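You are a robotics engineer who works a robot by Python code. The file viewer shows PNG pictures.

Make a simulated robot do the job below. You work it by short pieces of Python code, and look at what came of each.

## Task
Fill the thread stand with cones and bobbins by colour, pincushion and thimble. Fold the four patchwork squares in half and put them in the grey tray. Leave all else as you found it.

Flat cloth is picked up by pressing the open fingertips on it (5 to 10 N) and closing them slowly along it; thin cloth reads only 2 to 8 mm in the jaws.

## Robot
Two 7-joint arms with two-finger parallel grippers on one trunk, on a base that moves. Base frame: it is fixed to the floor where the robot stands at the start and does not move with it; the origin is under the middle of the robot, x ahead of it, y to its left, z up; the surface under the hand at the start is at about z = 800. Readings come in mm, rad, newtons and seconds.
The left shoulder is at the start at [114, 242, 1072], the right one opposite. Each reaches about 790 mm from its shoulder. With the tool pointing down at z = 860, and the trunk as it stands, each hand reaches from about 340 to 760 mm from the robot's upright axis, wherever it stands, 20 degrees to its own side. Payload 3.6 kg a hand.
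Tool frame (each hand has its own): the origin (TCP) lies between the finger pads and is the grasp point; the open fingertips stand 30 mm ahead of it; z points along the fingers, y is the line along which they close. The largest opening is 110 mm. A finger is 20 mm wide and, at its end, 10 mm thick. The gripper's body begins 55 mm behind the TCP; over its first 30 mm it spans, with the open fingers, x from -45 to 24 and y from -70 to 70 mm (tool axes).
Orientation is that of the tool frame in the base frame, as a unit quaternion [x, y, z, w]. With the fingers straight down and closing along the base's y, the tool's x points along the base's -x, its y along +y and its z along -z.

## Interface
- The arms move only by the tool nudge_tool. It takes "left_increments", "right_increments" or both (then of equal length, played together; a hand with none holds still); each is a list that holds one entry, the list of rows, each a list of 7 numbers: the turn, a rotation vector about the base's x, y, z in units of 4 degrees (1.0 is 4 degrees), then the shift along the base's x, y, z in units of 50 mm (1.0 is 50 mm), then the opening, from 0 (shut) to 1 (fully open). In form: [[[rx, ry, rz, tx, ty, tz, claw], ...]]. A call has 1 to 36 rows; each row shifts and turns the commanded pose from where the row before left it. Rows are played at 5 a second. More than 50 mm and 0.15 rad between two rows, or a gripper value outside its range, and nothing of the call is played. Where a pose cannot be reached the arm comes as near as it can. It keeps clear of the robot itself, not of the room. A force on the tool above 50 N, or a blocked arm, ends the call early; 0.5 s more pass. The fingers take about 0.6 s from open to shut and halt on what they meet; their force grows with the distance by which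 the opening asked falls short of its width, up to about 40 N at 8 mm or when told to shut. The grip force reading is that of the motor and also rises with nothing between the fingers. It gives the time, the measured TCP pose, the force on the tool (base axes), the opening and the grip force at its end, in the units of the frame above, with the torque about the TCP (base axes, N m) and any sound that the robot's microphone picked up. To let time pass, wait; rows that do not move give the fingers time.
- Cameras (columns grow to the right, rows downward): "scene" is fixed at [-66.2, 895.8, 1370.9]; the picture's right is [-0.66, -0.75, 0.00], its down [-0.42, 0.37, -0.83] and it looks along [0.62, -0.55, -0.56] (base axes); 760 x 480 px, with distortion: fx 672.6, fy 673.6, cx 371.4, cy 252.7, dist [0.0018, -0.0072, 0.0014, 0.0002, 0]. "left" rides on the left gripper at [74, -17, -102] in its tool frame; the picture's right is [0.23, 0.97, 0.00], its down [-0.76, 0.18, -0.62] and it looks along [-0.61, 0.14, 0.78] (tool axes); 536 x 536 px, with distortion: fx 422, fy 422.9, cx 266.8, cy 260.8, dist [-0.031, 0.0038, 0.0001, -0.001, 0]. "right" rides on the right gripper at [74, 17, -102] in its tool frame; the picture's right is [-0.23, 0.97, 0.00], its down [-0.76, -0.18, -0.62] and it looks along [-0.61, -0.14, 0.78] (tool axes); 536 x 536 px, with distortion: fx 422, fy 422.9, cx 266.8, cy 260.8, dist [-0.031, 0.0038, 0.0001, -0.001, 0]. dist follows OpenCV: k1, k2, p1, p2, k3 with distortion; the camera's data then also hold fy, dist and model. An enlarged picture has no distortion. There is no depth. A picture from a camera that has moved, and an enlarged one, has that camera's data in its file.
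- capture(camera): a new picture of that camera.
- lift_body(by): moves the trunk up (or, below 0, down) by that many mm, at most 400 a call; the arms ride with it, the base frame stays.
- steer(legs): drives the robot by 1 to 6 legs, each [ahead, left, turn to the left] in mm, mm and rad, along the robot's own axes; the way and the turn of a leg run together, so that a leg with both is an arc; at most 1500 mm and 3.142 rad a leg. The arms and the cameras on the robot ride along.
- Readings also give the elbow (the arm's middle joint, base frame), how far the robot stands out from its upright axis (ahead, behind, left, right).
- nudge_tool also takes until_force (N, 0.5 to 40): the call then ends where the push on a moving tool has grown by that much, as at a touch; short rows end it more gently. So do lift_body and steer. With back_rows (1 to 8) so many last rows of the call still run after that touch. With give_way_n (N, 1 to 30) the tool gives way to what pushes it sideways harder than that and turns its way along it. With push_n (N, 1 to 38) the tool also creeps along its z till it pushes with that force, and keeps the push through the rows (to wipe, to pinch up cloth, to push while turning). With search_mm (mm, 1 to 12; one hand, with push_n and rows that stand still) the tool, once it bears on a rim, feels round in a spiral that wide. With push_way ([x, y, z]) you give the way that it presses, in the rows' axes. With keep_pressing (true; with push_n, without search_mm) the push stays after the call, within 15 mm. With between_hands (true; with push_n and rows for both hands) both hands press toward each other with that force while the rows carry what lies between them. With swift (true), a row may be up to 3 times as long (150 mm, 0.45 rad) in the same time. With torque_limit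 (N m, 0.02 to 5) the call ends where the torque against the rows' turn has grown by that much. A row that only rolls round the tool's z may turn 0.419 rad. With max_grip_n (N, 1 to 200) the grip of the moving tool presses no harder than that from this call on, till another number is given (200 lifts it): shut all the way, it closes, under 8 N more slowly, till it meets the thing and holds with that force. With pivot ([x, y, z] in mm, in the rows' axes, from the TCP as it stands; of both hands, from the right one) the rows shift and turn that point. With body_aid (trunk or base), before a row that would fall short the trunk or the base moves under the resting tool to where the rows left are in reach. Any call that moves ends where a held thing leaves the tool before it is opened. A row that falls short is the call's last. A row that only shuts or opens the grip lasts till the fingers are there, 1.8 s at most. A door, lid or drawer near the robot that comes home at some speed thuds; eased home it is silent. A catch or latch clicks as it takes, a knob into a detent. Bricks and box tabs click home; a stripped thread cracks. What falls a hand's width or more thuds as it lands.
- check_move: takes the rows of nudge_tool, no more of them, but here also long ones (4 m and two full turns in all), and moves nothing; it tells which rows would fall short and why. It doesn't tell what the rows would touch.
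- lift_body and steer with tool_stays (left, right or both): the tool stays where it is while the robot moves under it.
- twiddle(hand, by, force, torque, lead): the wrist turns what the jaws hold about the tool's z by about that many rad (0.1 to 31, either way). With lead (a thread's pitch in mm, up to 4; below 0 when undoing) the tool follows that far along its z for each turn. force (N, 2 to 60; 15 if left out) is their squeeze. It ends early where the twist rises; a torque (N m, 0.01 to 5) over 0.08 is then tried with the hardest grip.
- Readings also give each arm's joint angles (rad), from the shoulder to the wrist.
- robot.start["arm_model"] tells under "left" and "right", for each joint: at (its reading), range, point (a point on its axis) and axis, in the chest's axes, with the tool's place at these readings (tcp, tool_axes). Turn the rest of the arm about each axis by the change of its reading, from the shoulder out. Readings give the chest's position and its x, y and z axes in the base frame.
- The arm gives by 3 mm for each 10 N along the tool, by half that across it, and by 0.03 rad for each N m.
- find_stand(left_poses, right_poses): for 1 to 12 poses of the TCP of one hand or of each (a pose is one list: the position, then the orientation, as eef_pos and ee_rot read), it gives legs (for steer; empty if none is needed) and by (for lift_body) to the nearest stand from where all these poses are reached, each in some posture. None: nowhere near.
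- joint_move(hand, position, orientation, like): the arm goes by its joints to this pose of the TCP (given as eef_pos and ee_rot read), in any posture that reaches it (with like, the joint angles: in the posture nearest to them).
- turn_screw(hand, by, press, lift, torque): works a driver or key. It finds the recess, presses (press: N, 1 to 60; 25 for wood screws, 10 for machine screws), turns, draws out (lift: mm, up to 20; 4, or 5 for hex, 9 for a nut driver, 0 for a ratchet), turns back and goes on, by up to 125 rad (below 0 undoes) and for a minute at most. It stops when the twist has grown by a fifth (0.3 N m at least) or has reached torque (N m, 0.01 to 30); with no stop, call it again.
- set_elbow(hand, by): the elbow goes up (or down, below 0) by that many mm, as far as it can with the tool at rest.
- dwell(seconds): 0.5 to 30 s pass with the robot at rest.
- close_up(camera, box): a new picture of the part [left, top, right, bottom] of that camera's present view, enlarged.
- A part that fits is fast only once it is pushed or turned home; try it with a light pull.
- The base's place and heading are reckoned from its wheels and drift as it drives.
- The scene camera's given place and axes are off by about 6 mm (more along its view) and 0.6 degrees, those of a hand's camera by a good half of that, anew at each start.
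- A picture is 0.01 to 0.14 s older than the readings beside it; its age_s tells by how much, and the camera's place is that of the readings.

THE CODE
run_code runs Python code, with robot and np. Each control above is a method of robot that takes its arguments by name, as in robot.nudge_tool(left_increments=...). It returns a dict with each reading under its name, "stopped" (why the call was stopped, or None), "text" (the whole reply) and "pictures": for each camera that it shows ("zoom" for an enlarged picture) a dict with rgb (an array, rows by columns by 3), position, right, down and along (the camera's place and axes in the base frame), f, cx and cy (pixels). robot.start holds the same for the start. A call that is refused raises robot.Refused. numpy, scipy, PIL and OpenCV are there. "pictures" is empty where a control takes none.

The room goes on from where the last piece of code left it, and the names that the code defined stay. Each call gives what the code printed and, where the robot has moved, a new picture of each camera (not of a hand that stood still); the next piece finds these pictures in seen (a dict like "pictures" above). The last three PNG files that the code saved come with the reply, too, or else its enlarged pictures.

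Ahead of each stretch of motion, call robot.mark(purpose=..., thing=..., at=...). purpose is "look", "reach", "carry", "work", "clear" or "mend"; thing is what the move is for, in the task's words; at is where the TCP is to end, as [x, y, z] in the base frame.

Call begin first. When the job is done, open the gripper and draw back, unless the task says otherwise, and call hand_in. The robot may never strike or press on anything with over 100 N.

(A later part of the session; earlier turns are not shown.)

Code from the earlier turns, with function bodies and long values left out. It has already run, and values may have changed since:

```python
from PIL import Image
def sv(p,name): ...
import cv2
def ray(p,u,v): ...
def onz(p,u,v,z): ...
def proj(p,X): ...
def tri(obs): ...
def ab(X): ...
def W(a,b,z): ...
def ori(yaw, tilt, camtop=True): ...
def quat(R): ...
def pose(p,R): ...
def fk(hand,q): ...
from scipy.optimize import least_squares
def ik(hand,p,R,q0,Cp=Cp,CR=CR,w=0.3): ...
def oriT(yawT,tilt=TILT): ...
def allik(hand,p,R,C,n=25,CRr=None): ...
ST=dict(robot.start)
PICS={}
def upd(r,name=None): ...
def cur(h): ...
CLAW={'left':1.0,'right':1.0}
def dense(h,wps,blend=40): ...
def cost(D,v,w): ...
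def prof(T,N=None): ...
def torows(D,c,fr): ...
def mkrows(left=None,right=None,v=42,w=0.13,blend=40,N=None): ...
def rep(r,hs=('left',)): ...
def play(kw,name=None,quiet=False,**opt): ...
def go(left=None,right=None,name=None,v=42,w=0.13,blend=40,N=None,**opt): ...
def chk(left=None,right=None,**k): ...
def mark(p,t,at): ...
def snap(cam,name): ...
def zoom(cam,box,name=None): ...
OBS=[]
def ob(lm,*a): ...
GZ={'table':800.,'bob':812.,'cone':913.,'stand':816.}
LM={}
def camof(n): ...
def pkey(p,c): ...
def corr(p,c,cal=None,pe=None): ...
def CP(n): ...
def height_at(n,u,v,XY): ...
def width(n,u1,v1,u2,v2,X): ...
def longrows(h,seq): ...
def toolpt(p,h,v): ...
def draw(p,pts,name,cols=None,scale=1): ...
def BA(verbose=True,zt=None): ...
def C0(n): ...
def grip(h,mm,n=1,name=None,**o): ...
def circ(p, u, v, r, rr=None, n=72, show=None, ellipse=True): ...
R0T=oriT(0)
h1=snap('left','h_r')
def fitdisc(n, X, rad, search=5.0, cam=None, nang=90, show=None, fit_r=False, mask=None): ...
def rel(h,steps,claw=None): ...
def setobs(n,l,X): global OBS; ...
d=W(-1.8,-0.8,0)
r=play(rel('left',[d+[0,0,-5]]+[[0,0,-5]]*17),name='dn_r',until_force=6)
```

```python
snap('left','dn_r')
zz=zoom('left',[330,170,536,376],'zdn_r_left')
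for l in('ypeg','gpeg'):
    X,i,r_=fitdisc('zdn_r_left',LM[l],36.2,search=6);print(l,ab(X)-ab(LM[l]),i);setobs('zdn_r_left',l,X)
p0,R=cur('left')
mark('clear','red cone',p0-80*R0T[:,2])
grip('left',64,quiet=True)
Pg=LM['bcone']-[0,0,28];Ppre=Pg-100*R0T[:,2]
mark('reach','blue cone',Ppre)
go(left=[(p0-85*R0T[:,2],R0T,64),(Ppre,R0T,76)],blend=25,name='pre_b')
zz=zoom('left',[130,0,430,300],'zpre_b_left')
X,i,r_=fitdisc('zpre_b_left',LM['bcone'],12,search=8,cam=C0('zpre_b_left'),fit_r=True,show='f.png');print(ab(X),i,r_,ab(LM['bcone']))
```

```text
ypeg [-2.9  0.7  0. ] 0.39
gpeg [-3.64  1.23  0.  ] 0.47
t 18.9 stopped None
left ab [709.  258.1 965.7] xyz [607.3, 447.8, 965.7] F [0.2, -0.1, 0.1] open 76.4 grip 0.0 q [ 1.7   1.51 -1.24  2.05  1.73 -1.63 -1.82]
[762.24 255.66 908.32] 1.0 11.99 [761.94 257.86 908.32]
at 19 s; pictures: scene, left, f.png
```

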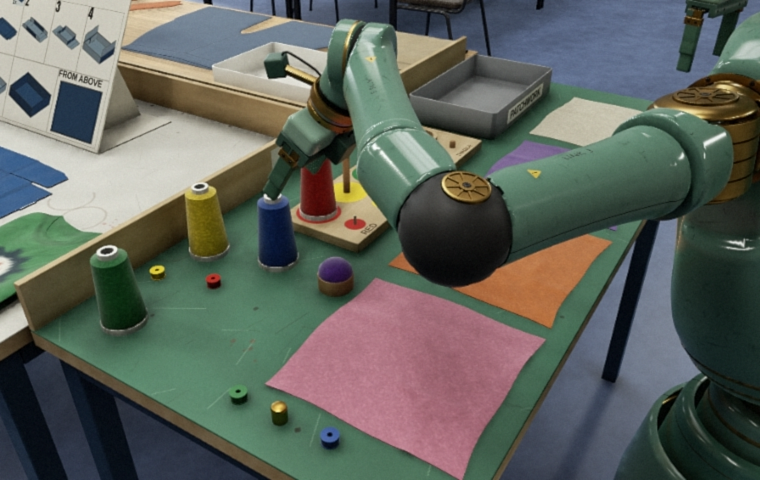

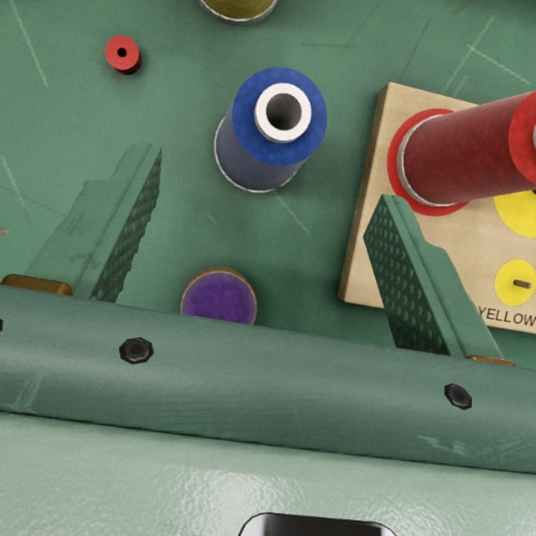

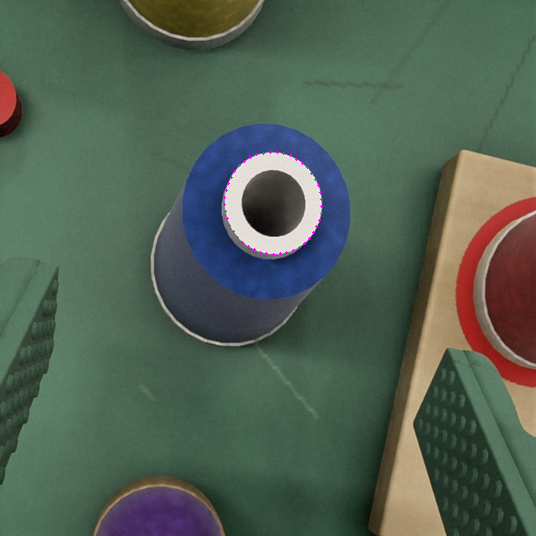

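```python
Xb=X.copy()
setobs('zpre_b_left','bcone',fitdisc('zpre_b_left',LM['bcone'],12,search=8)[0])
zz=zoom('left',[80,10,170,100],'zpre_b2_left');Xr,i,r_=fitdisc('zpre_b2_left',LM['rbob'],3.05,search=5,fit_r=True);print(ab(Xr),i,r_);setobs('zpre_b2_left','rbob',Xr)
print(fitdisc('zpre_b2_left',Xr,10.3,search=1,fit_r=True))
zz=zoom('left',[440,230,536,326],'zpre_b3_left');Xr,i,r_=fitdisc('zpre_b3_left',LM['ypin'],17,search=5);print(ab(Xr),i,r_);setobs('zpre_b3_left','ypin',Xr)
Pg=Xb-[0,0,28]
mark('reach','blue cone',Pg)
go(left=[(Pg,R0T,70)],v=36,quiet=True)
grip('left',0,name='gr_b',max_grip_n=25)
h=snap('left','gr_b');print(circ(h,285,246,32))
assert 46<ST['left_opening']<53
p0=cur('left')[0]
Ph=LM['bpeg']*[1,1,0]+[0,0,984]+W(-3,0,0)
mark('carry','blue cone',Ph-[0,0,84])
go(left=[(p0+[0,0,155],R0T),(Ph+[0,0,48],R0T),(Ph,R0T)],blend=[55,45],name='h_b')
h=snap('left','h_b');print(circ(h,285,246,32))
d=zoom('left',[225,205,295,275],'zh_b3_left')
```

```text
[799.1  351.05 810.17] 1.0 2.98
(array([667.46, 562.37, 810.17]), 1.0, 10.14)
[705.85  54.18 818.17] 0.76 17.0
t 21.9 stopped None
left ab [762.3 255.7 880.3] xyz [659.1, 460.5, 880.3] F [0.8, -1.3, 1.6] open 49.0 grip 23.6 q [ 1.53  1.38 -1.32  1.84  1.48 -1.35 -1.92]
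[283.67 250.79  32.51   1.  ]
t 25.3 stopped None
left ab [ 777.8 -106.8  983.4] xyz [776.3, 117.1, 983.4] F [-0.1, -0.3, -0.9] open 49.0 grip 22.9 q [ 1.89  0.36 -1.42  1.38  1.67 -1.93 -1.26]
[283.22 251.17  32.48   1.  ]
at 25 s; pictures: scene, left, 059_zoom.png, 060_zoom.png, 066_zoom.png
```

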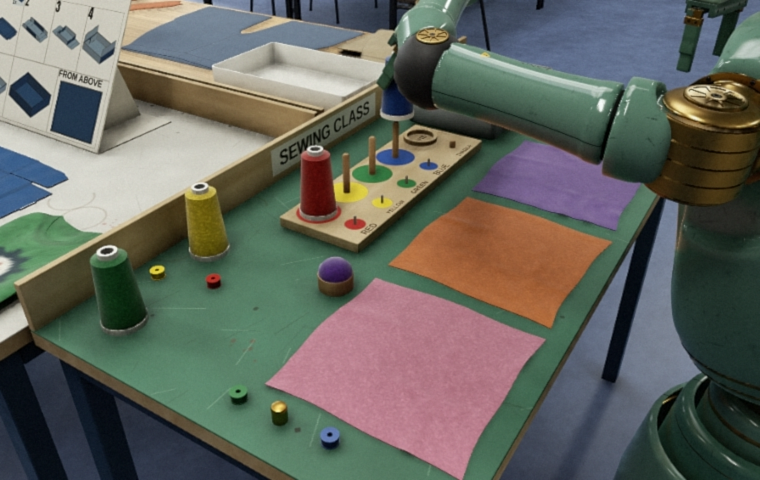

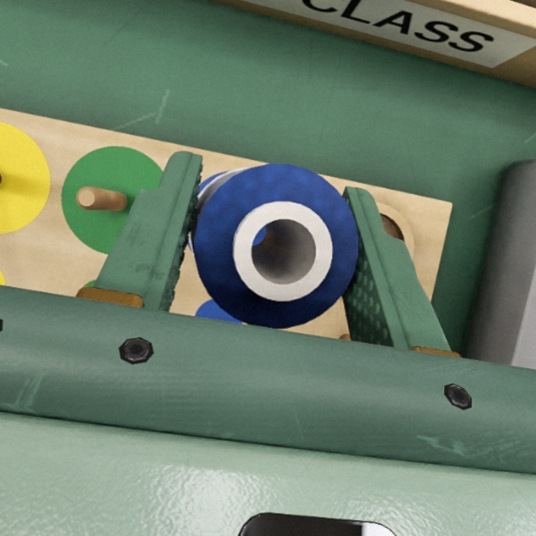

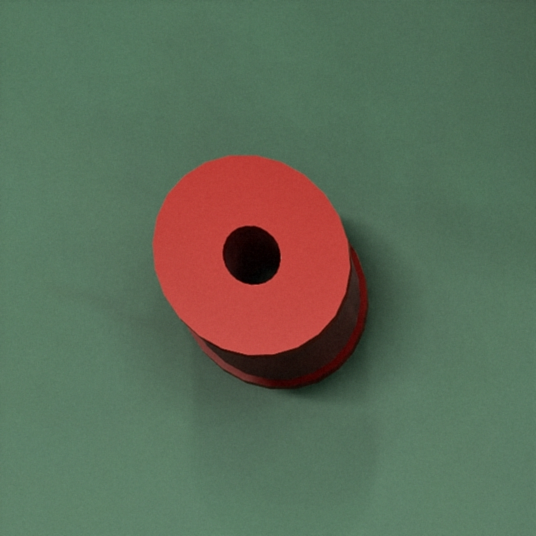

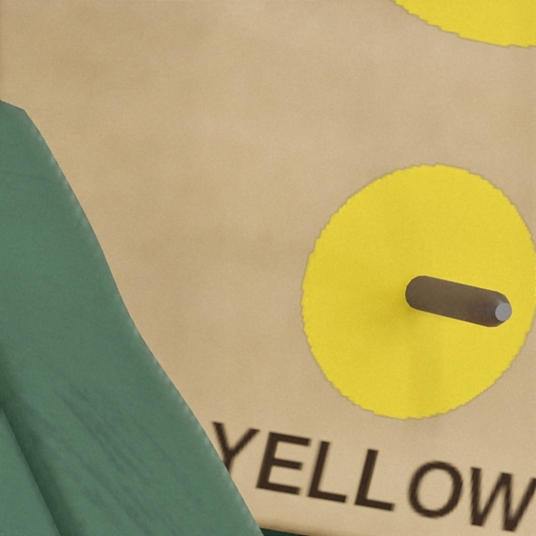

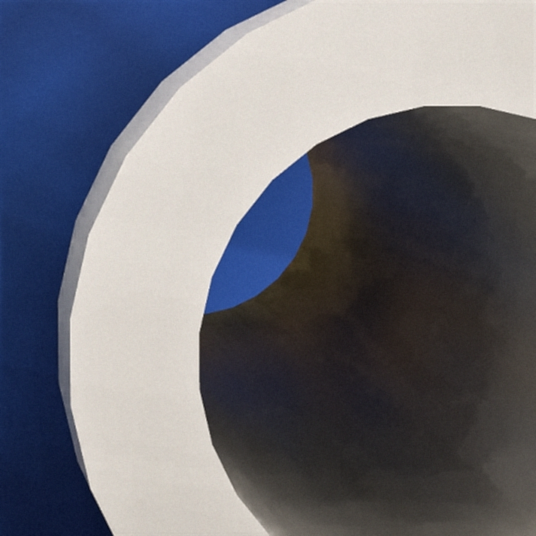

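```python
zz=zoom('left',[0,100,200,300],'zh_b_left');zz=zoom('left',[170,250,290,370],'zh_b2_left');a=zoom('scene',[345,90,455,175],'zh_b_scene')
for n,l,rad in[('zh_b_left','gpeg',36.2),('zh_b_left','ypeg',36.2),('zh_b2_left','bpin',17)]:
    X,i,r_=fitdisc(n,LM[l],rad,search=7);print(n,l,ab(X)-ab(LM[l]),i);setobs(n,l,X)
BA()
def arcfit(n,pts,z,rad,x0):
    p=CP(n);P=np.array([onz(p,u,v,z)[:2] for u,v in pts])
    s=least_squares(lambda x:np.linalg.norm(P-x,axis=1)-rad,x0[:2]);return np.r_[s.x,z],s.fun.round(2)
def W2T(n): return CP(n)['position']-C0(n)['position']
B,e=arcfit('zh_b3_left',[(309,153),(313,185),(308,225),(290,265),(255,298),(205,314)],PICS['zh_b3_left']['st']['left_eef_pos'][2]-82+W2T('zh_b3_left')[2],7.85,LM['bpeg'])
print('blue bore',ab(B),e,'peg',ab(LM['bpeg']))
B2,e=arcfit('zh_r3_left',[(293,150),(302,200),(297,235),(280,270),(250,298),(207,313)],984.4-82+W2T('zh_r3_left')[2],7.85,LM['rpeg'])
print('red bore',ab(B2),e,'peg',ab(LM['rpeg']))
```

```text
zh_b_left gpeg [-2.98  3.13  0.  ] 0.61
zh_b_left ypeg [-2.07  2.64  0.  ] 0.46
zh_b2_left bpin [-3.89  4.61  0.  ] 0.14
cost 27.5 GZ {'table': 801.1, 'bob': 810.8, 'cone': 908.3, 'stand': 819.2} {'left': array([ 1.52, -0.04]), 'right': array([0.5, 0. ])}
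scene [-4.31  3.57 11.21] [ 0.38 -0.45 -0.25]
left [-0.59  1.64 -2.81] [ 0.06 -0.17  0.03]
right [-0.12 -3.05  1.69] [ 0.39  0.06 -0.01]
left [ 272.  438. 1173.] [ 1.16 -0.72  0.69] [ 0.14 -0.1  -0.24]
left [ 364.  427. 1173.] [-0.31  0.31  0.23] [ 0.07 -0.22 -0.23]
left [ 490.  560. 1104.] [-0.85 -0.57  0.74] [ 0.3  -0.04  0.15]
left [ 537.  592. 1006.] [-0.03  0.41 -0.08] [0.03 0.01 0.02]
left [ 611.  468. 1091.] [-0.47  0.33  0.88] [ 0.05 -0.07  0.19]
left [ 711.  368. 1026.] [0.52 0.03 0.06] [-0.   -0.04  0.01]
left [ 712.  369. 1110.] [0.44 0.11 0.56] [-0.02 -0.06  0.03]
left [ 779.  136. 1109.] [ 0.26 -0.76  0.14] [-0.06 -0.03  0.12]
right [ 277.   35. 1140.] [-0.39  0.19 -0.84] [0.05 0.21 0.08]
right [ 367.   25. 1140.] [-1.06  0.02 -1.34] [ 0.11  0.27 -0.  ]
bad []
blue bore [ 778.14 -108.04  901.54] [ 0.13 -0.04 -0.1  -0.02  0.05  0.03] peg [ 778.27 -104.42  819.2 ]
red bore [778.14 135.79 902.96] [-0.04 -0.06  0.01  0.09  0.07 -0.13] peg [776.08 135.63 819.17]
at 25 s; pictures: 068_zoom.png, 069_zoom.png, 070_zoom.png
```

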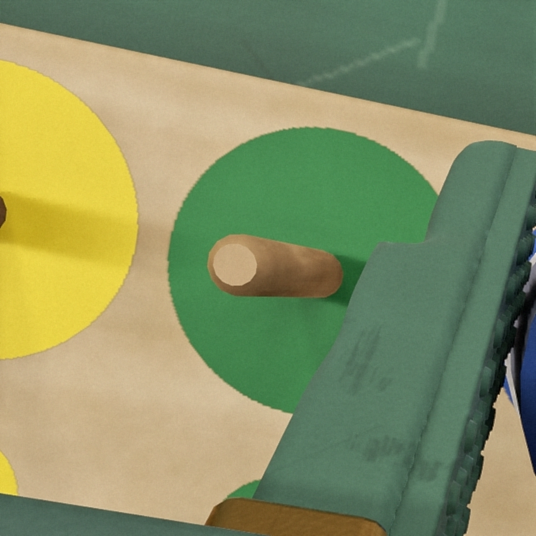

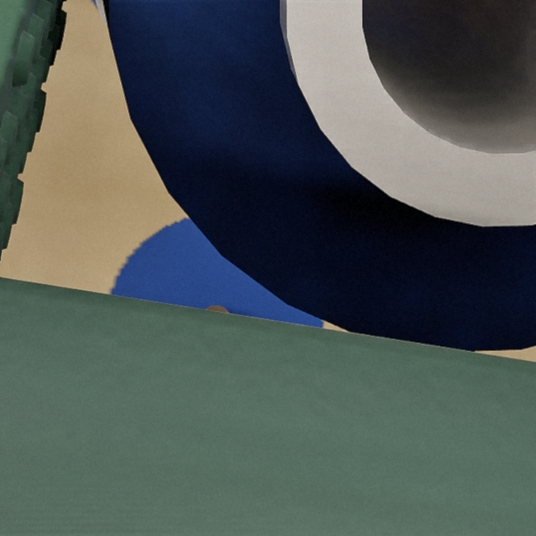

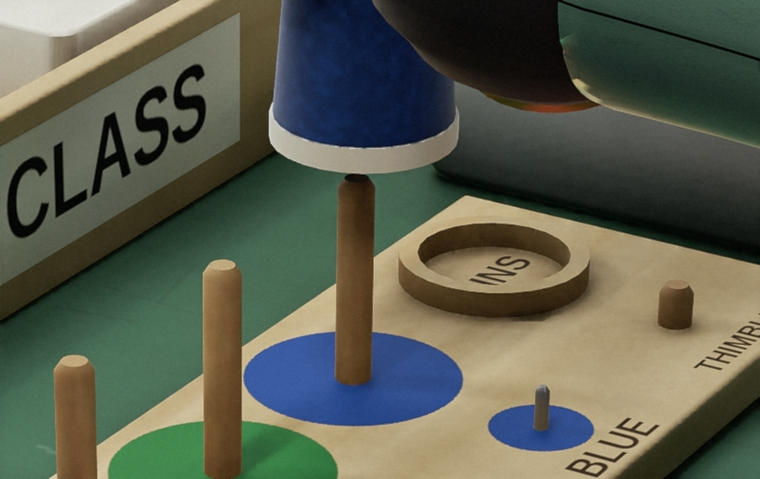

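```python
d=W(0.3,3.7,0)
mark('carry','blue cone',cur('left')[0]+d-[0,0,83])
r=play(rel('left',[d+[0,0,-3]]+[[0,0,-5]]*17),name='dn_b',until_force=6)
zz=zoom('left',[0,90,200,290],'zdn_b_left');zz=zoom('left',[336,140,536,340],'zdn_b2_left')
```

```text
t 29.7 stopped stopped in row 18 (left hand): the force on the tool changed by as much as was asked; the commanded pose now lies on the row's line, as far along as the tool got
left ab [ 778.2 -103.1  900.7] xyz [775.7, 120.8, 900.7] F [-0.1, -0.3, -0.1] open 49.0 grip 23.1 q [ 1.74  0.39 -1.46  1.42  1.49 -1.79 -1.26]
at 30 s; pictures: scene, left, 072_zoom.png, 073_zoom.png
```

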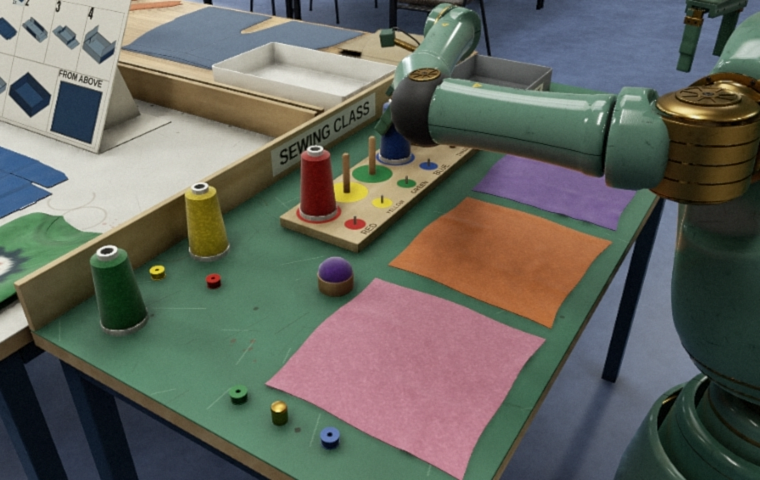

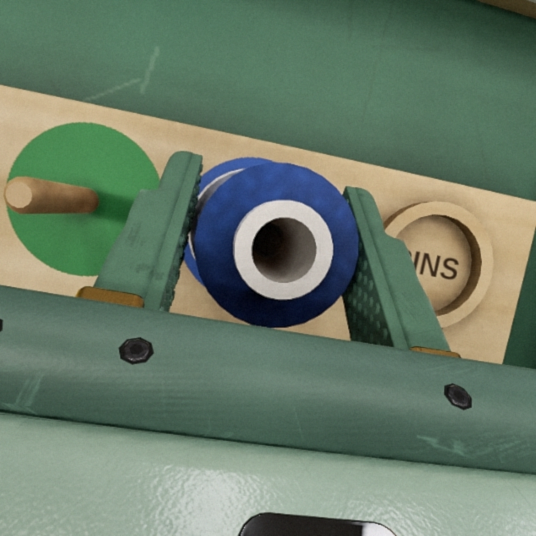

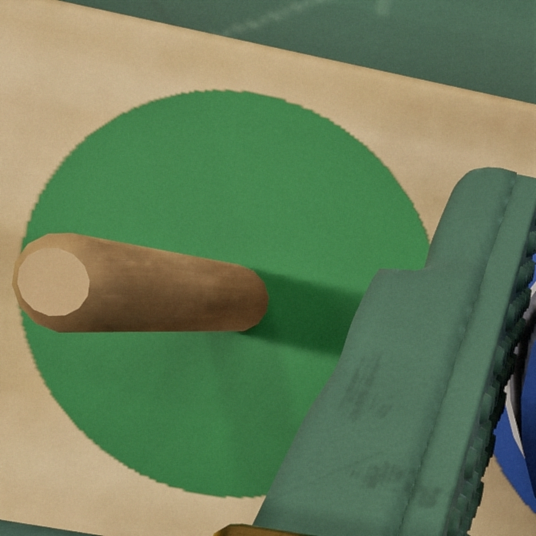

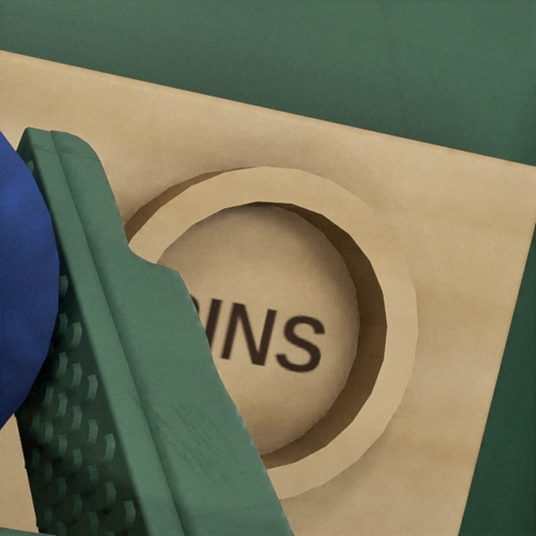

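```python
X,i,r_=fitdisc('zdn_b_left',LM['gpeg'],36.2,search=5);print(ab(X)-ab(LM['gpeg']),i);setobs('zdn_b_left','gpeg',X)
for z in(827,829,831):
    Xa=fitdisc('zdn_b2_left',W(779,-195,z),28,search=6,fit_r=True);Xs=fitdisc('zh_b_scene',W(779,-195,z),28,search=8,fit_r=True)
    print(z,ab(Xa[0]),Xa[1:],ab(Xs[0]),Xs[1:],fitdisc('zdn_b2_left',Xa[0],22,search=1.5,fit_r=True)[1:])
p=CP('h_b_left');print('wall foot',ab(onz(p,300,26,801)),ab(onz(p,530,85,801)))
p=CP('h_r_left');print('wall foot',ab(onz(p,200,2,801)),ab(onz(p,530,87,801)))
p=CP('z2');print('wall end',ab(onz(p,74,266,801)),height_at('z2',47,192,onz(p,74,266,801)))
p0,R=cur('left')
mark('clear','blue cone',p0-85*R0T[:,2])
grip('left',64,quiet=True)
R10=oriT(10)
Pg=LM['ycone']-[0,0,28];Ppre=Pg-100*R10[:,2]
mark('reach','yellow cone',Ppre)
go(left=[(p0-100*R0T[:,2],R0T,64),(W(735,170,990),oriT(6),70),(Ppre,R10,76)],blend=[30,80],name='pre_y')
zz=zoom('left',[130,0,430,300],'zpre_y_left')
X,i,r_=fitdisc('zpre_y_left',LM['ycone'],12,search=8,cam=C0('zpre_y_left'),fit_r=True);print(ab(X),i,r_,ab(LM['ycone']));Xy=X
```

```text
[-0.04  0.59  0.  ] 0.68
827 [ 778.52 -198.81  827.  ] (0.66, 26.37) [ 779.95 -201.01  827.  ] (0.79, 26.26) (0.4, 24.86)
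829 [ 778.57 -197.7   829.  ] (0.34, 26.13) [ 777.79 -196.96  829.  ] (0.8, 26.17) (0.46, 24.94)
831 [ 778.65 -196.52  831.  ] (0.68, 25.88) [ 775.59 -192.91  831.  ] (0.8, 26.07) (0.19, 22.53)
wall foot [ 924.57 -123.53  801.  ] [ 928.27 -309.52  801.  ]
wall foot [922.75 190.09 801.  ] [925.59 -68.07 801.  ]
wall end [920.15 552.01 801.  ] (np.float64(872.3289285500998), np.float64(0.17528608409079907))
t 33.5 stopped None
left ab [814.5 283.2 965.2] xyz [701.4, 501.6, 965.2] F [0.2, -0.1, 0.0] open 74.2 grip 0.1 q [ 1.76  1.24 -1.3   1.56  1.65 -1.64 -1.87]
[868.14 290.47 908.28] 1.0 12.0 [866.92 292.05 908.28]
at 33 s; pictures: scene, left, 077_zoom.png
```

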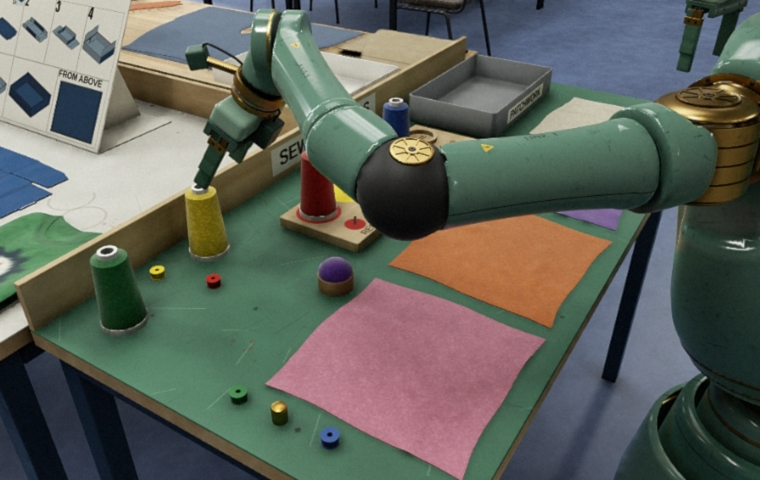

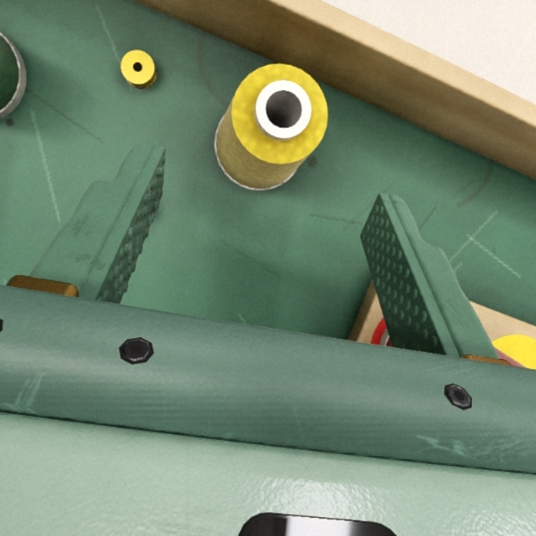

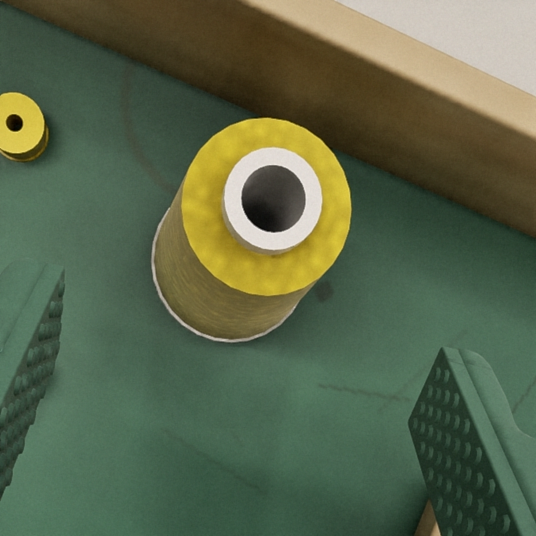

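```python
setobs('zpre_y_left','ycone',fitdisc('zpre_y_left',LM['ycone'],12,search=8)[0])
zz=zoom('left',[95,25,185,115],'zpre_y2_left');Xr,i,r_=fitdisc('zpre_y2_left',LM['ybob'],3.0,search=5,fit_r=True);print(ab(Xr),i,r_);setobs('zpre_y2_left','ybob',Xr)
def cone_to_peg(col,X,Rg,peg,tag,off=(0,0),via=None):
    Pg=X-[0,0,28]
    mark('reach',col+' cone',Pg)
    go(left=[(Pg,Rg,70)],v=36,quiet=True)
    grip('left',0,max_grip_n=25)
    h=snap('left','gr_'+tag);print(circ(h,285,246,32))
    assert 46<ST['left_opening']<53
    p0=cur('left')[0]
    Ph=LM[peg]*[1,1,0]+[0,0,984]+W(off[0],off[1],0)
    mark('carry',col+' cone',Ph-[0,0,84])
    go(left=[(p0+[0,0,155],Rg),(Ph+[0,0,50],R0T),(Ph,R0T)],blend=[60,30])
    h=snap('left','h_'+tag);print(circ(h,285,246,32))
    zoom('left',[225,205,295,275],'zh_%s3_left'%tag)
    zoom('left',[330,160,536,366],'zh_%s_left'%tag)
cone_to_peg('yellow',Xy,R10,'ypeg','y')
a=zoom('scene',[300,105,410,215],'zh_y_scene')
```

```text
[882.17 378.81 810.72] 1.0 2.99
t 36.3 stopped None
left ab [868.6 290.3 880.4] xyz [751.3, 523.7, 880.4] F [-0.7, 0.0, 1.4] open 49.3 grip 23.2 q [ 1.6   1.09 -1.31  1.26  1.49 -1.34 -2.08]
[285.4  251.48  32.39   1.  ]
t 39.2 stopped None
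left ab [776.7  55.  984.3] xyz [729.6, 272.1, 984.3] F [-0.1, 0.2, -0.9] open 49.3 grip 22.9 q [ 1.86  0.84 -1.38  1.73  1.71 -1.88 -1.41]
[285.12 252.42  32.41   0.96]
at 39 s; pictures: scene, left, 085_zoom.png, 086_zoom.png, 087_zoom.png
```

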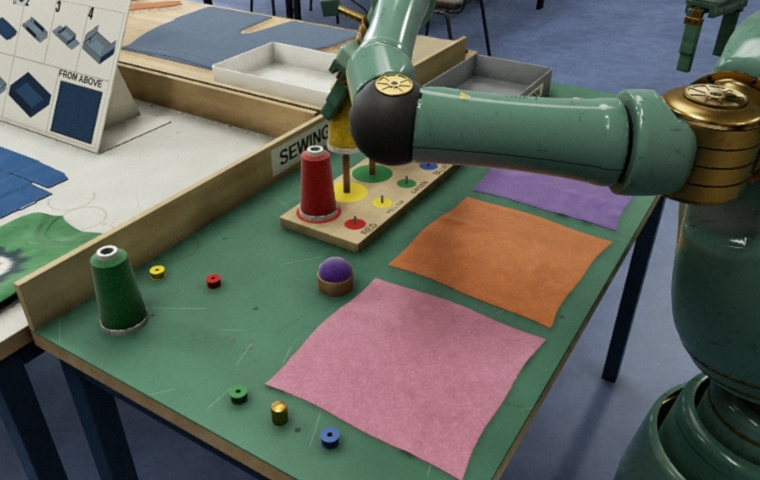

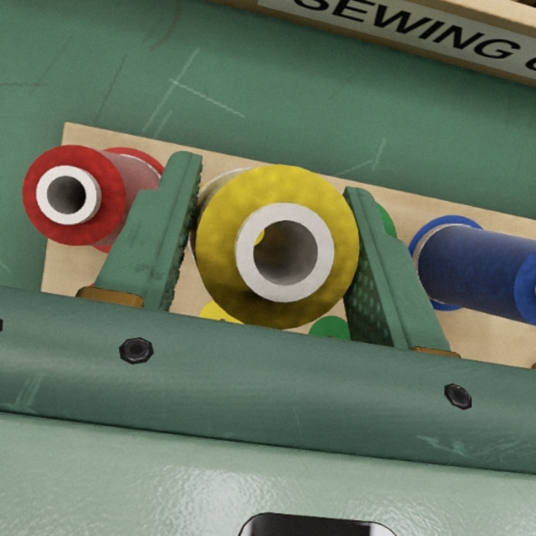

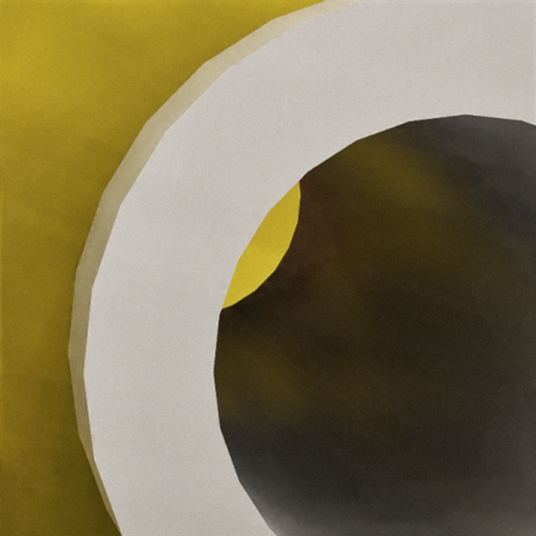

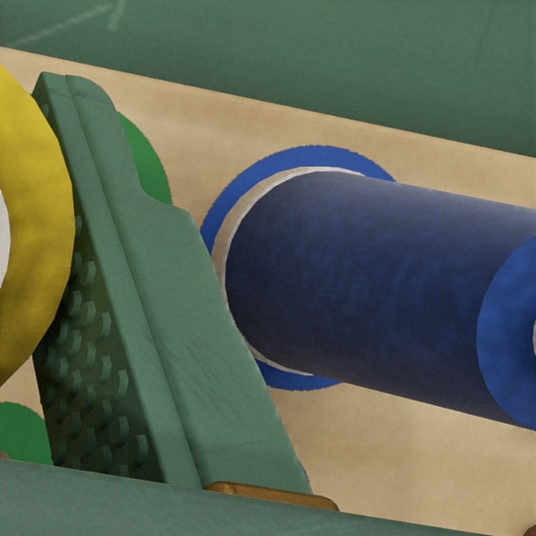

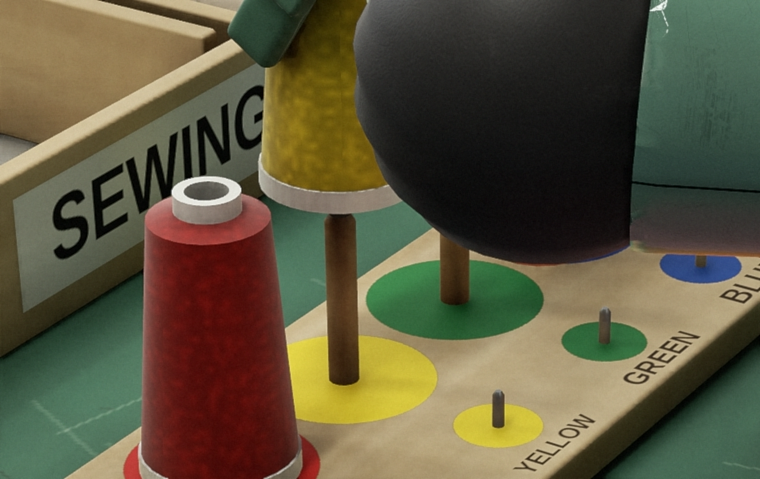

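```python
zoom('left',[180,280,370,370],'zh_y2_left')
def local_shift(items,search=5):
    ds=[];ws=[]
    for n,l,rad in items:
        X,i,r_=fitdisc(n,LM[l],rad,search=search,cam=C0(n));print('  ',l,(ab(X)-ab(LM[l]))[:2],i);ds.append(X-LM[l]);ws.append(i**2)
    return np.average(ds,axis=0,weights=ws)
def arcfit0(n,pts,z,rad,x0):
    p=C0(n);P=np.array([onz(p,u,v,z)[:2] for u,v in pts])
    s=least_squares(lambda x:np.linalg.norm(P-x,axis=1)-rad,x0[:2]);return np.r_[s.x,z],s.fun.round(2)
sh=local_shift([('zh_y2_left','ypin',17),('zh_y2_left','gpin',17),('zh_y_left','bpeg',36.2),('zh_y_left','gpeg',36.2)])
B,e=arcfit0('zh_y3_left',[(299,180),(300,210),(291,247),(272,275),(250,295),(222,309)],984.3-82,7.85,LM['ypeg']+W(0,1,0))
d=(LM['ypeg']+sh-B)*[1,1,0];print(ab(B),e,'move',ab(d))
if np.linalg.norm(d)<4:
    mark('carry','yellow cone',cur('left')[0]+d-[0,0,84])
    r=play(rel('left',[d+[0,0,-3]]+[[0,0,-5]]*17),name='dn_y',until_force=6)
```

```text
ypin [-0.81  0.84] 0.16
   gpin [-0.84  1.1 ] 0.3
   bpeg [-0.91  1.16] 0.4
   gpeg [-0.71  1.09] 0.16
[776.08  56.1  902.3 ] [-0.05 -0.01  0.07  0.01  0.   -0.04] move [-0.08  0.73 -0.  ]
t 43.6 stopped stopped in row 18 (left hand): the force on the tool changed by as much as was asked; the commanded pose now lies on the row's line, as far along as the tool got
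left ab [776.9  56.7 900.5] xyz [729.3, 273.7, 900.5] F [-0.1, -0.1, -0.9] open 49.3 grip 23.4 q [ 1.68  0.86 -1.4   1.76  1.48 -1.71 -1.43]
at 44 s; pictures: scene, left, 089_zoom.png
```

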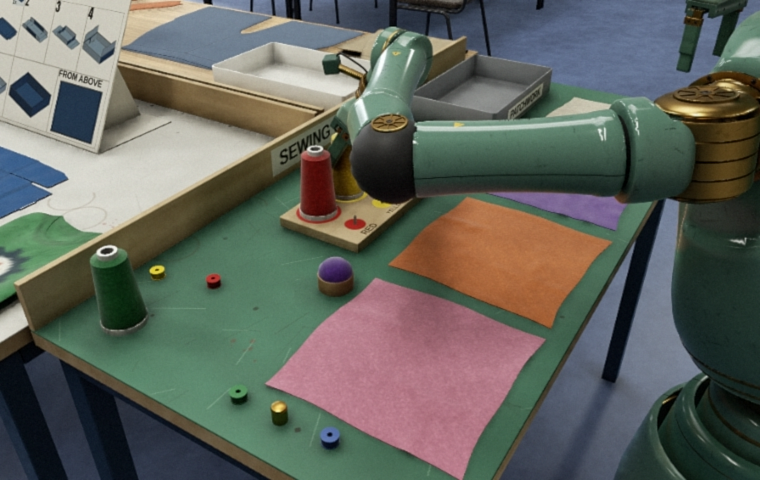

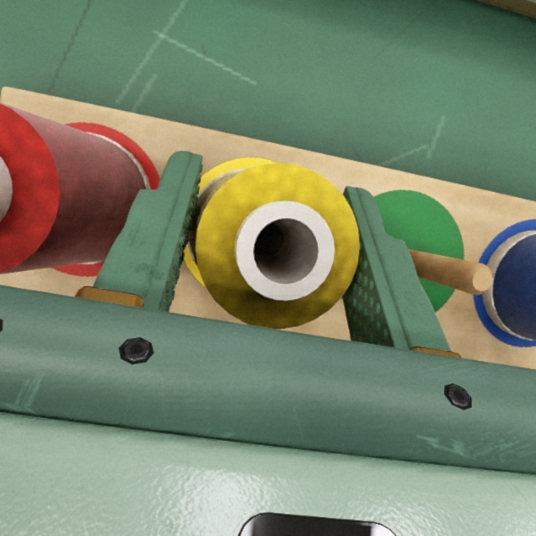

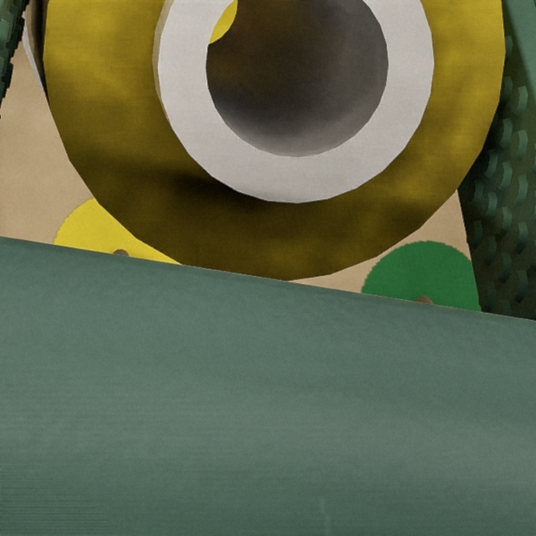

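```python
p0,R=cur('left')
mark('clear','yellow cone',p0-100*R0T[:,2])
grip('left',63,quiet=True)
R25=oriT(25)
Pg=LM['gcone']-[0,0,28];Ppre=Pg-100*R25[:,2]
mark('reach','green cone',Ppre)
go(left=[(p0-105*R0T[:,2],R0T,63),(W(745,250,992),oriT(13),70),(Ppre,R25,76)],blend=[25,80],name='pre_g')
zz=zoom('left',[130,0,430,300],'zpre_g_left')
X,i,r_=fitdisc('zpre_g_left',LM['gcone'],12,search=8,cam=C0('zpre_g_left'),fit_r=True);print(ab(X),i,r_,ab(LM['gcone']));Xg=X
```

```text
t 47.7 stopped None
left ab [793.7 450.8 965.2] xyz [634.1, 656.5, 965.2] F [0.1, -0.1, -0.1] open 75.3 grip 0.1 q [ 1.68  1.42 -1.21  1.34  1.63 -1.56 -2.04]
[843.61 472.23 908.28] 1.0 12.04 [841.39 473.35 908.28]
at 48 s; pictures: scene, left, 094_zoom.png
```

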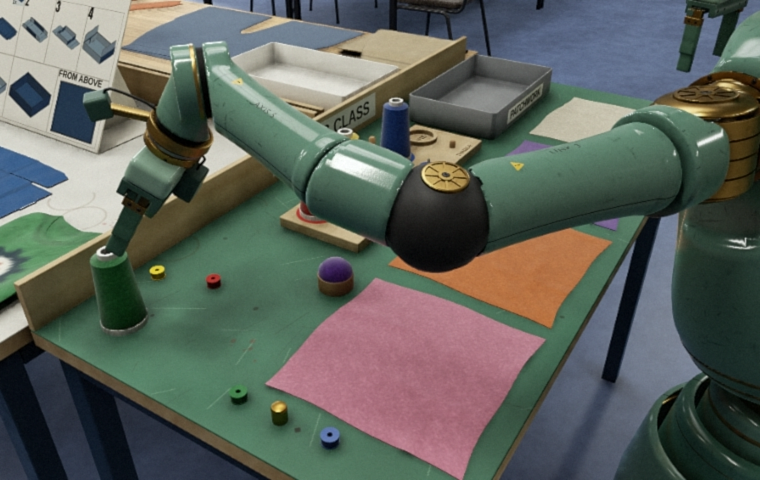

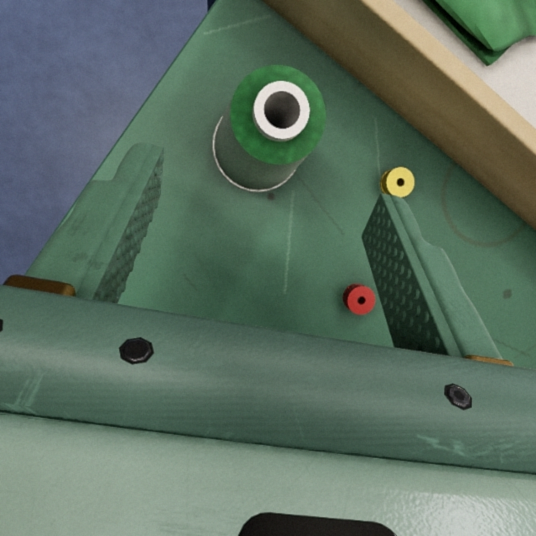

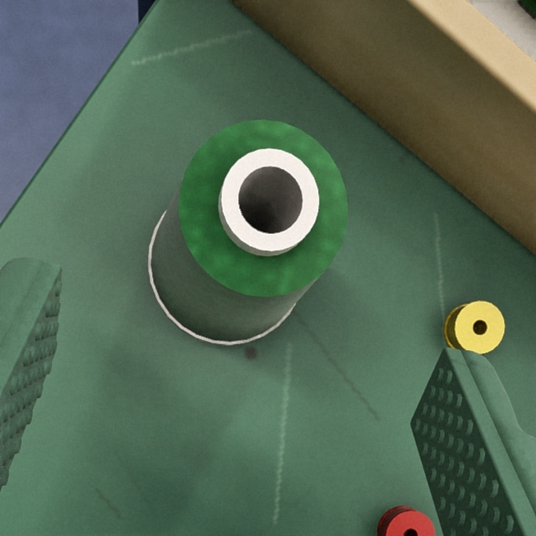

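```python
setobs('zpre_g_left','gcone',fitdisc('zpre_g_left',LM['gcone'],12,search=8)[0])
zz=zoom('left',[355,140,445,230],'zpre_g2_left');Xr,i,r_=fitdisc('zpre_g2_left',LM['ybob'],3.0,search=5,fit_r=True);print(ab(Xr),i,r_);setobs('zpre_g2_left','ybob',Xr)
zz=zoom('left',[315,255,405,345],'zpre_g3_left');Xr,i,r_=fitdisc('zpre_g3_left',LM['rbob'],3.0,search=5,fit_r=True);print(ab(Xr),i,r_);setobs('zpre_g3_left','rbob',Xr)
cone_to_peg('green',Xg,R25,'gpeg','g',off=(-0.3,1.2))
zoom('left',[180,280,370,370],'zh_g2_left');zoom('left',[225,205,295,275],'zh_g3_left');
```

```text
[882.59 378.64 810.72] 1.0 2.99
[800.66 350.65 810.66] 1.0 3.0
t 50.6 stopped None
left ab [843.8 472.6 880.2] xyz [676.0, 691.6, 880.2] F [0.6, -0.7, 1.4] open 49.3 grip 23.4 q [ 1.61  1.24 -1.35  0.96  1.57 -1.22 -2.28]
[283.93 252.25  32.62   1.  ]
t 54.7 stopped None
left ab [776.2 -23.8 983.8] xyz [751.3, 196.3, 983.8] F [-0.1, 0.0, -0.8] open 49.3 grip 23.5 q [ 1.89  0.62 -1.44  1.6   1.7  -1.89 -1.31]
[283.69 252.32  32.64   1.  ]
at 55 s; pictures: scene, left, 104_zoom.png, 105_zoom.png, 106_zoom.png
```

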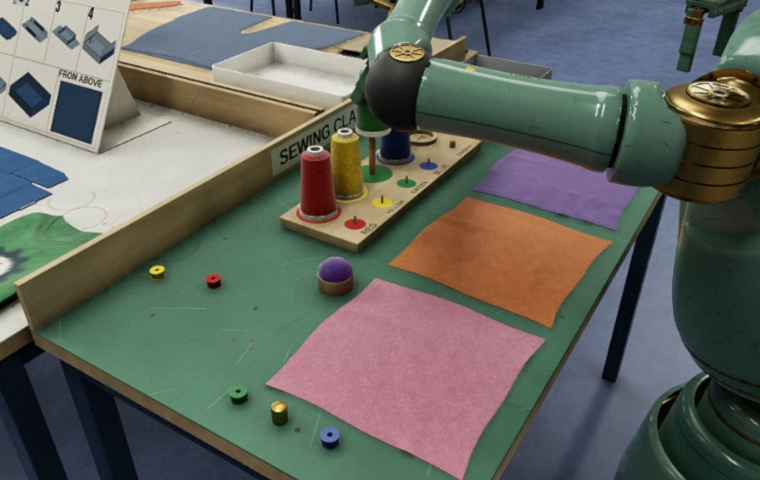

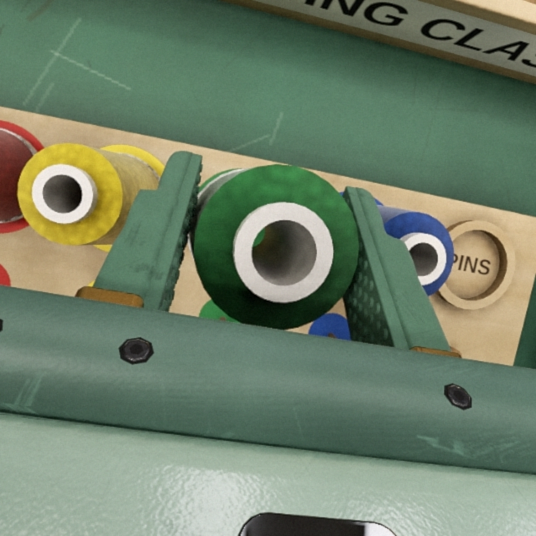

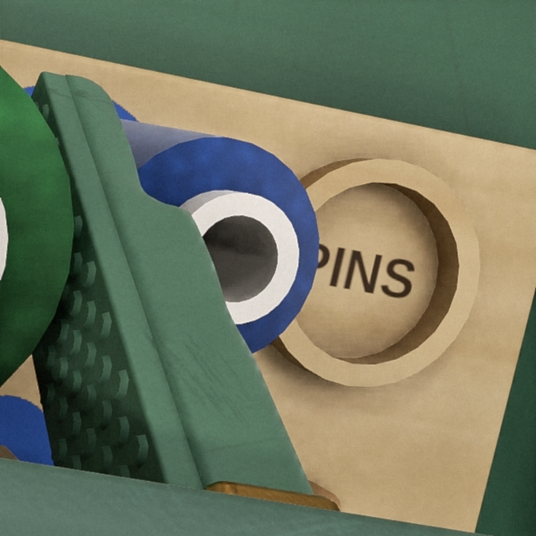

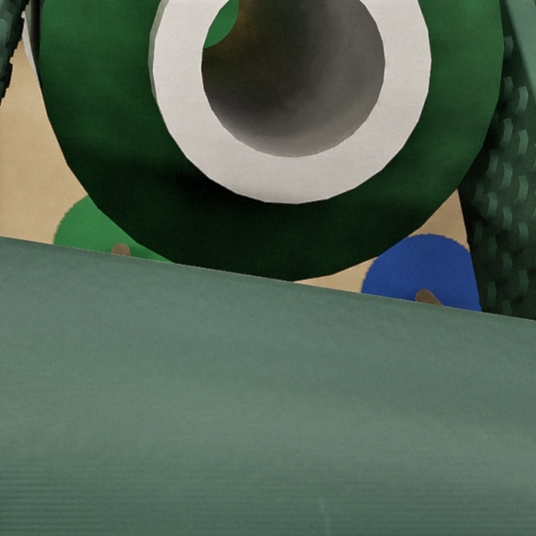

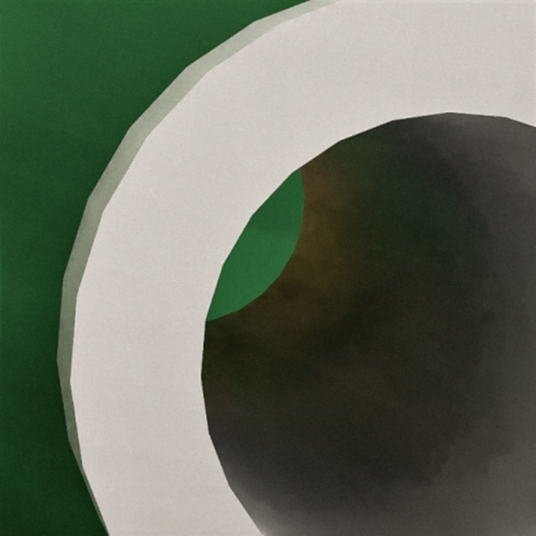

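```python
LM['ring']=W(778.5,-197.5,828.5)
sh=local_shift([('zh_g2_left','gpin',17),('zh_g2_left','bpin',17)])
print(ab(fitdisc('zh_g_left',LM['ring'],26.1,cam=C0('zh_g_left'))[0]))
B,e=arcfit0('zh_g3_left',[(301,168),(304,205),(296,252),(278,280),(245,305),(207,320)],983.8-82,7.85,LM['gpeg']+W(0,1,0))
d=(LM['gpeg']+sh-B)*[1,1,0];print(ab(B),e,'move',ab(d))
if np.linalg.norm(d)<4:
    mark('carry','green cone',cur('left')[0]+d-[0,0,84])
    r=play(rel('left',[d+[0,0,-3]]+[[0,0,-5]]*17),name='dn_g',until_force=6)
```

```text
gpin [-0.94  1.51] 0.16
   bpin [-0.51  1.2 ] 0.28
[ 778.27 -197.15  828.5 ]
[775.01 -23.75 901.8 ] [ 0.01 -0.1   0.09  0.07 -0.07 -0.01] move [ 1.88  0.75 -0.  ]
t 59.1 stopped stopped in row 18 (left hand): the force on the tool changed by as much as was asked; the commanded pose now lies on the row's line, as far along as the tool got
left ab [778.7 -23.  900. ] xyz [753.5, 197.8, 900.0] F [0.0, -0.1, -0.2] open 49.3 grip 23.6 q [ 1.73  0.63 -1.47  1.62  1.48 -1.74 -1.32]
at 59 s; pictures: scene, left
```

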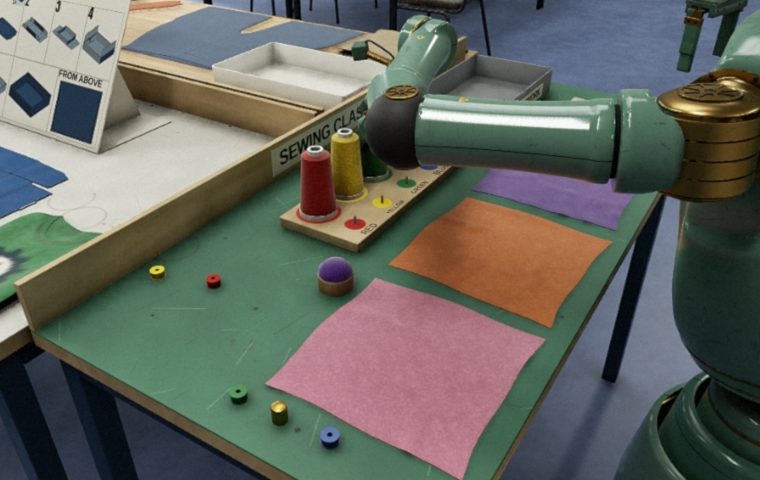

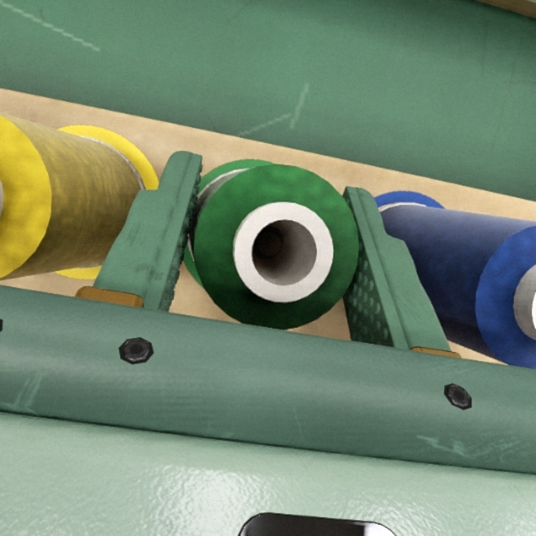

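```python
BA(False);print({k:round(float(v),1) for k,v in GZ.items()})
for l in('rbob','ybob','gbob','bbob','rpin','ypin','gpin','bpin'):print(l,ab(LM[l]))
def fdir(R): f=R[:,2]*[1,1,0];return f/np.linalg.norm(f)
def bobTCP(X,R,zt=800.): return X*[1,1,0]-9*fdir(R)+[0,0,zt+32]
p0,R=cur('left')
mark('clear','green cone',p0-100*R0T[:,2])
grip('left',62,quiet=True)
Ppre=bobTCP(LM['rbob'],R10)+[0,0,32]
mark('reach','red bobbin',Ppre)
go(left=[(p0-100*R0T[:,2],R0T,62),(W(730,215,975),oriT(6),50),(Ppre,R10,42)],blend=[25,70],name='pre_rb')
n='zpre_rb_left';zz=zoom('left',[200,160,300,260],n)
print(proj(C0(n),LM['rbob']))
X,i,r_=fitdisc(n,LM['rbob'],10.15,search=5,cam=C0(n),fit_r=True);print(ab(X),i,r_)
X2,i,r_=fitdisc(n,X,3,search=1,cam=C0(n),fit_r=True);print(ab(X2),i,r_)
```

```text
{'table': 801.0, 'bob': 810.7, 'cone': 908.2, 'stand': 819.2}
rbob [799.74 351.82 810.61]
ybob [881.48 379.78 810.7 ]
gbob [621.49 496.79 810.73]
bbob [497.62 491.66 810.83]
rpin [706.39 134.71 819.24]
ypin [706.96  54.88 819.26]
gpin [707.79 -25.33 819.25]
bpin [ 708.13 -105.11  819.29]
t 63.0 stopped None
left ab [790.8 350.4 864.9] xyz [659.7, 559.4, 864.9] F [0.1, -0.1, 0.1] open 43.4 grip 0.0 q [ 1.52  1.4  -1.36  1.57  1.48 -1.22 -2.06]
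[317.91 278.91]
[800.24 351.07 810.61] 0.94 10.17
[800.24 351.07 810.61] 1.0 3.0
at 63 s; pictures: scene, left, 112_zoom.png
```

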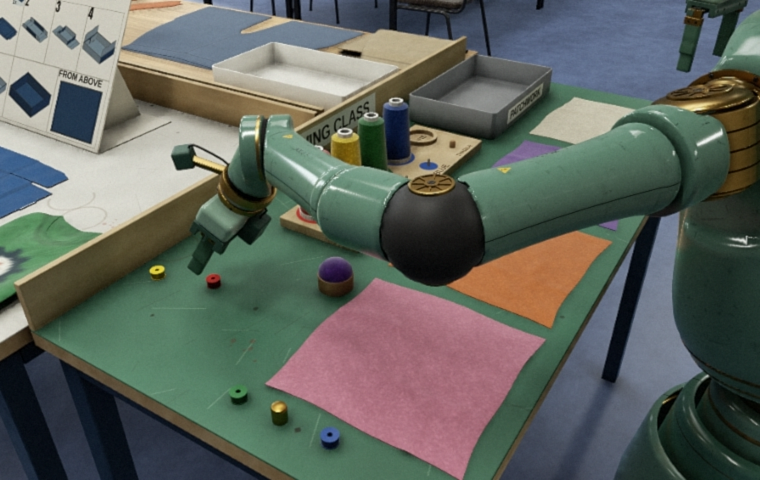

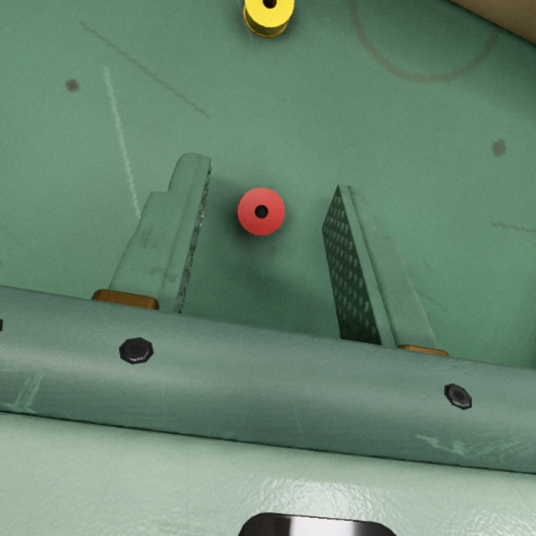

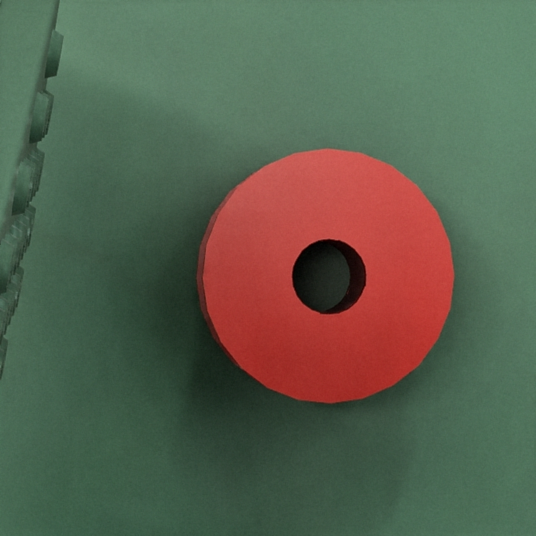

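```python
setobs(n,'rbob',fitdisc(n,LM['rbob'],10.15,search=5)[0])
Pg=bobTCP(X,R10);p0=cur('left')[0];d=(Pg-p0)*[1,1,0]
mark('reach','red bobbin',Pg)
r=play(rel('left',[d+[0,0,-5]]+[[0,0,-5]]*4+[[0,0,-3]]+[[0,0,-2]]*5+[[0,0,1.2]],claw=36),until_force=3,back_rows=1)
r=grip('left',0,name='gr_rb',max_grip_n=15)
n='zgr_rb_left';zz=zoom('left',[215,165,315,265],n)
X,i,r_=fitdisc(n,X,10.15,search=3,cam=C0(n),fit_r=True);print(ab(X),i,r_)
X2,i,r_=fitdisc(n,X,3,search=1,cam=C0(n),fit_r=True);print(ab(X2),i,r_)
```

```text
t 65.8 stopped None
left ab [791.5 349.3 827.7] xyz [660.7, 558.6, 827.7] F [0.1, 0.3, 0.0] open 37.5 grip 0.1 q [ 1.54  1.38 -1.5   1.54  1.42 -1.09 -2.05]
t 67.7 stopped None
left ab [791.2 348.5 827.6] xyz [660.6, 557.7, 827.6] F [0.0, -0.1, -0.1] open 19.6 grip 11.5 q [ 1.54  1.38 -1.5   1.54  1.42 -1.09 -2.05]
[800.12 350.51 810.61] 0.76 10.19
[800.14 350.49 810.61] 1.0 3.01
at 68 s; pictures: scene, left, 116_zoom.png
```

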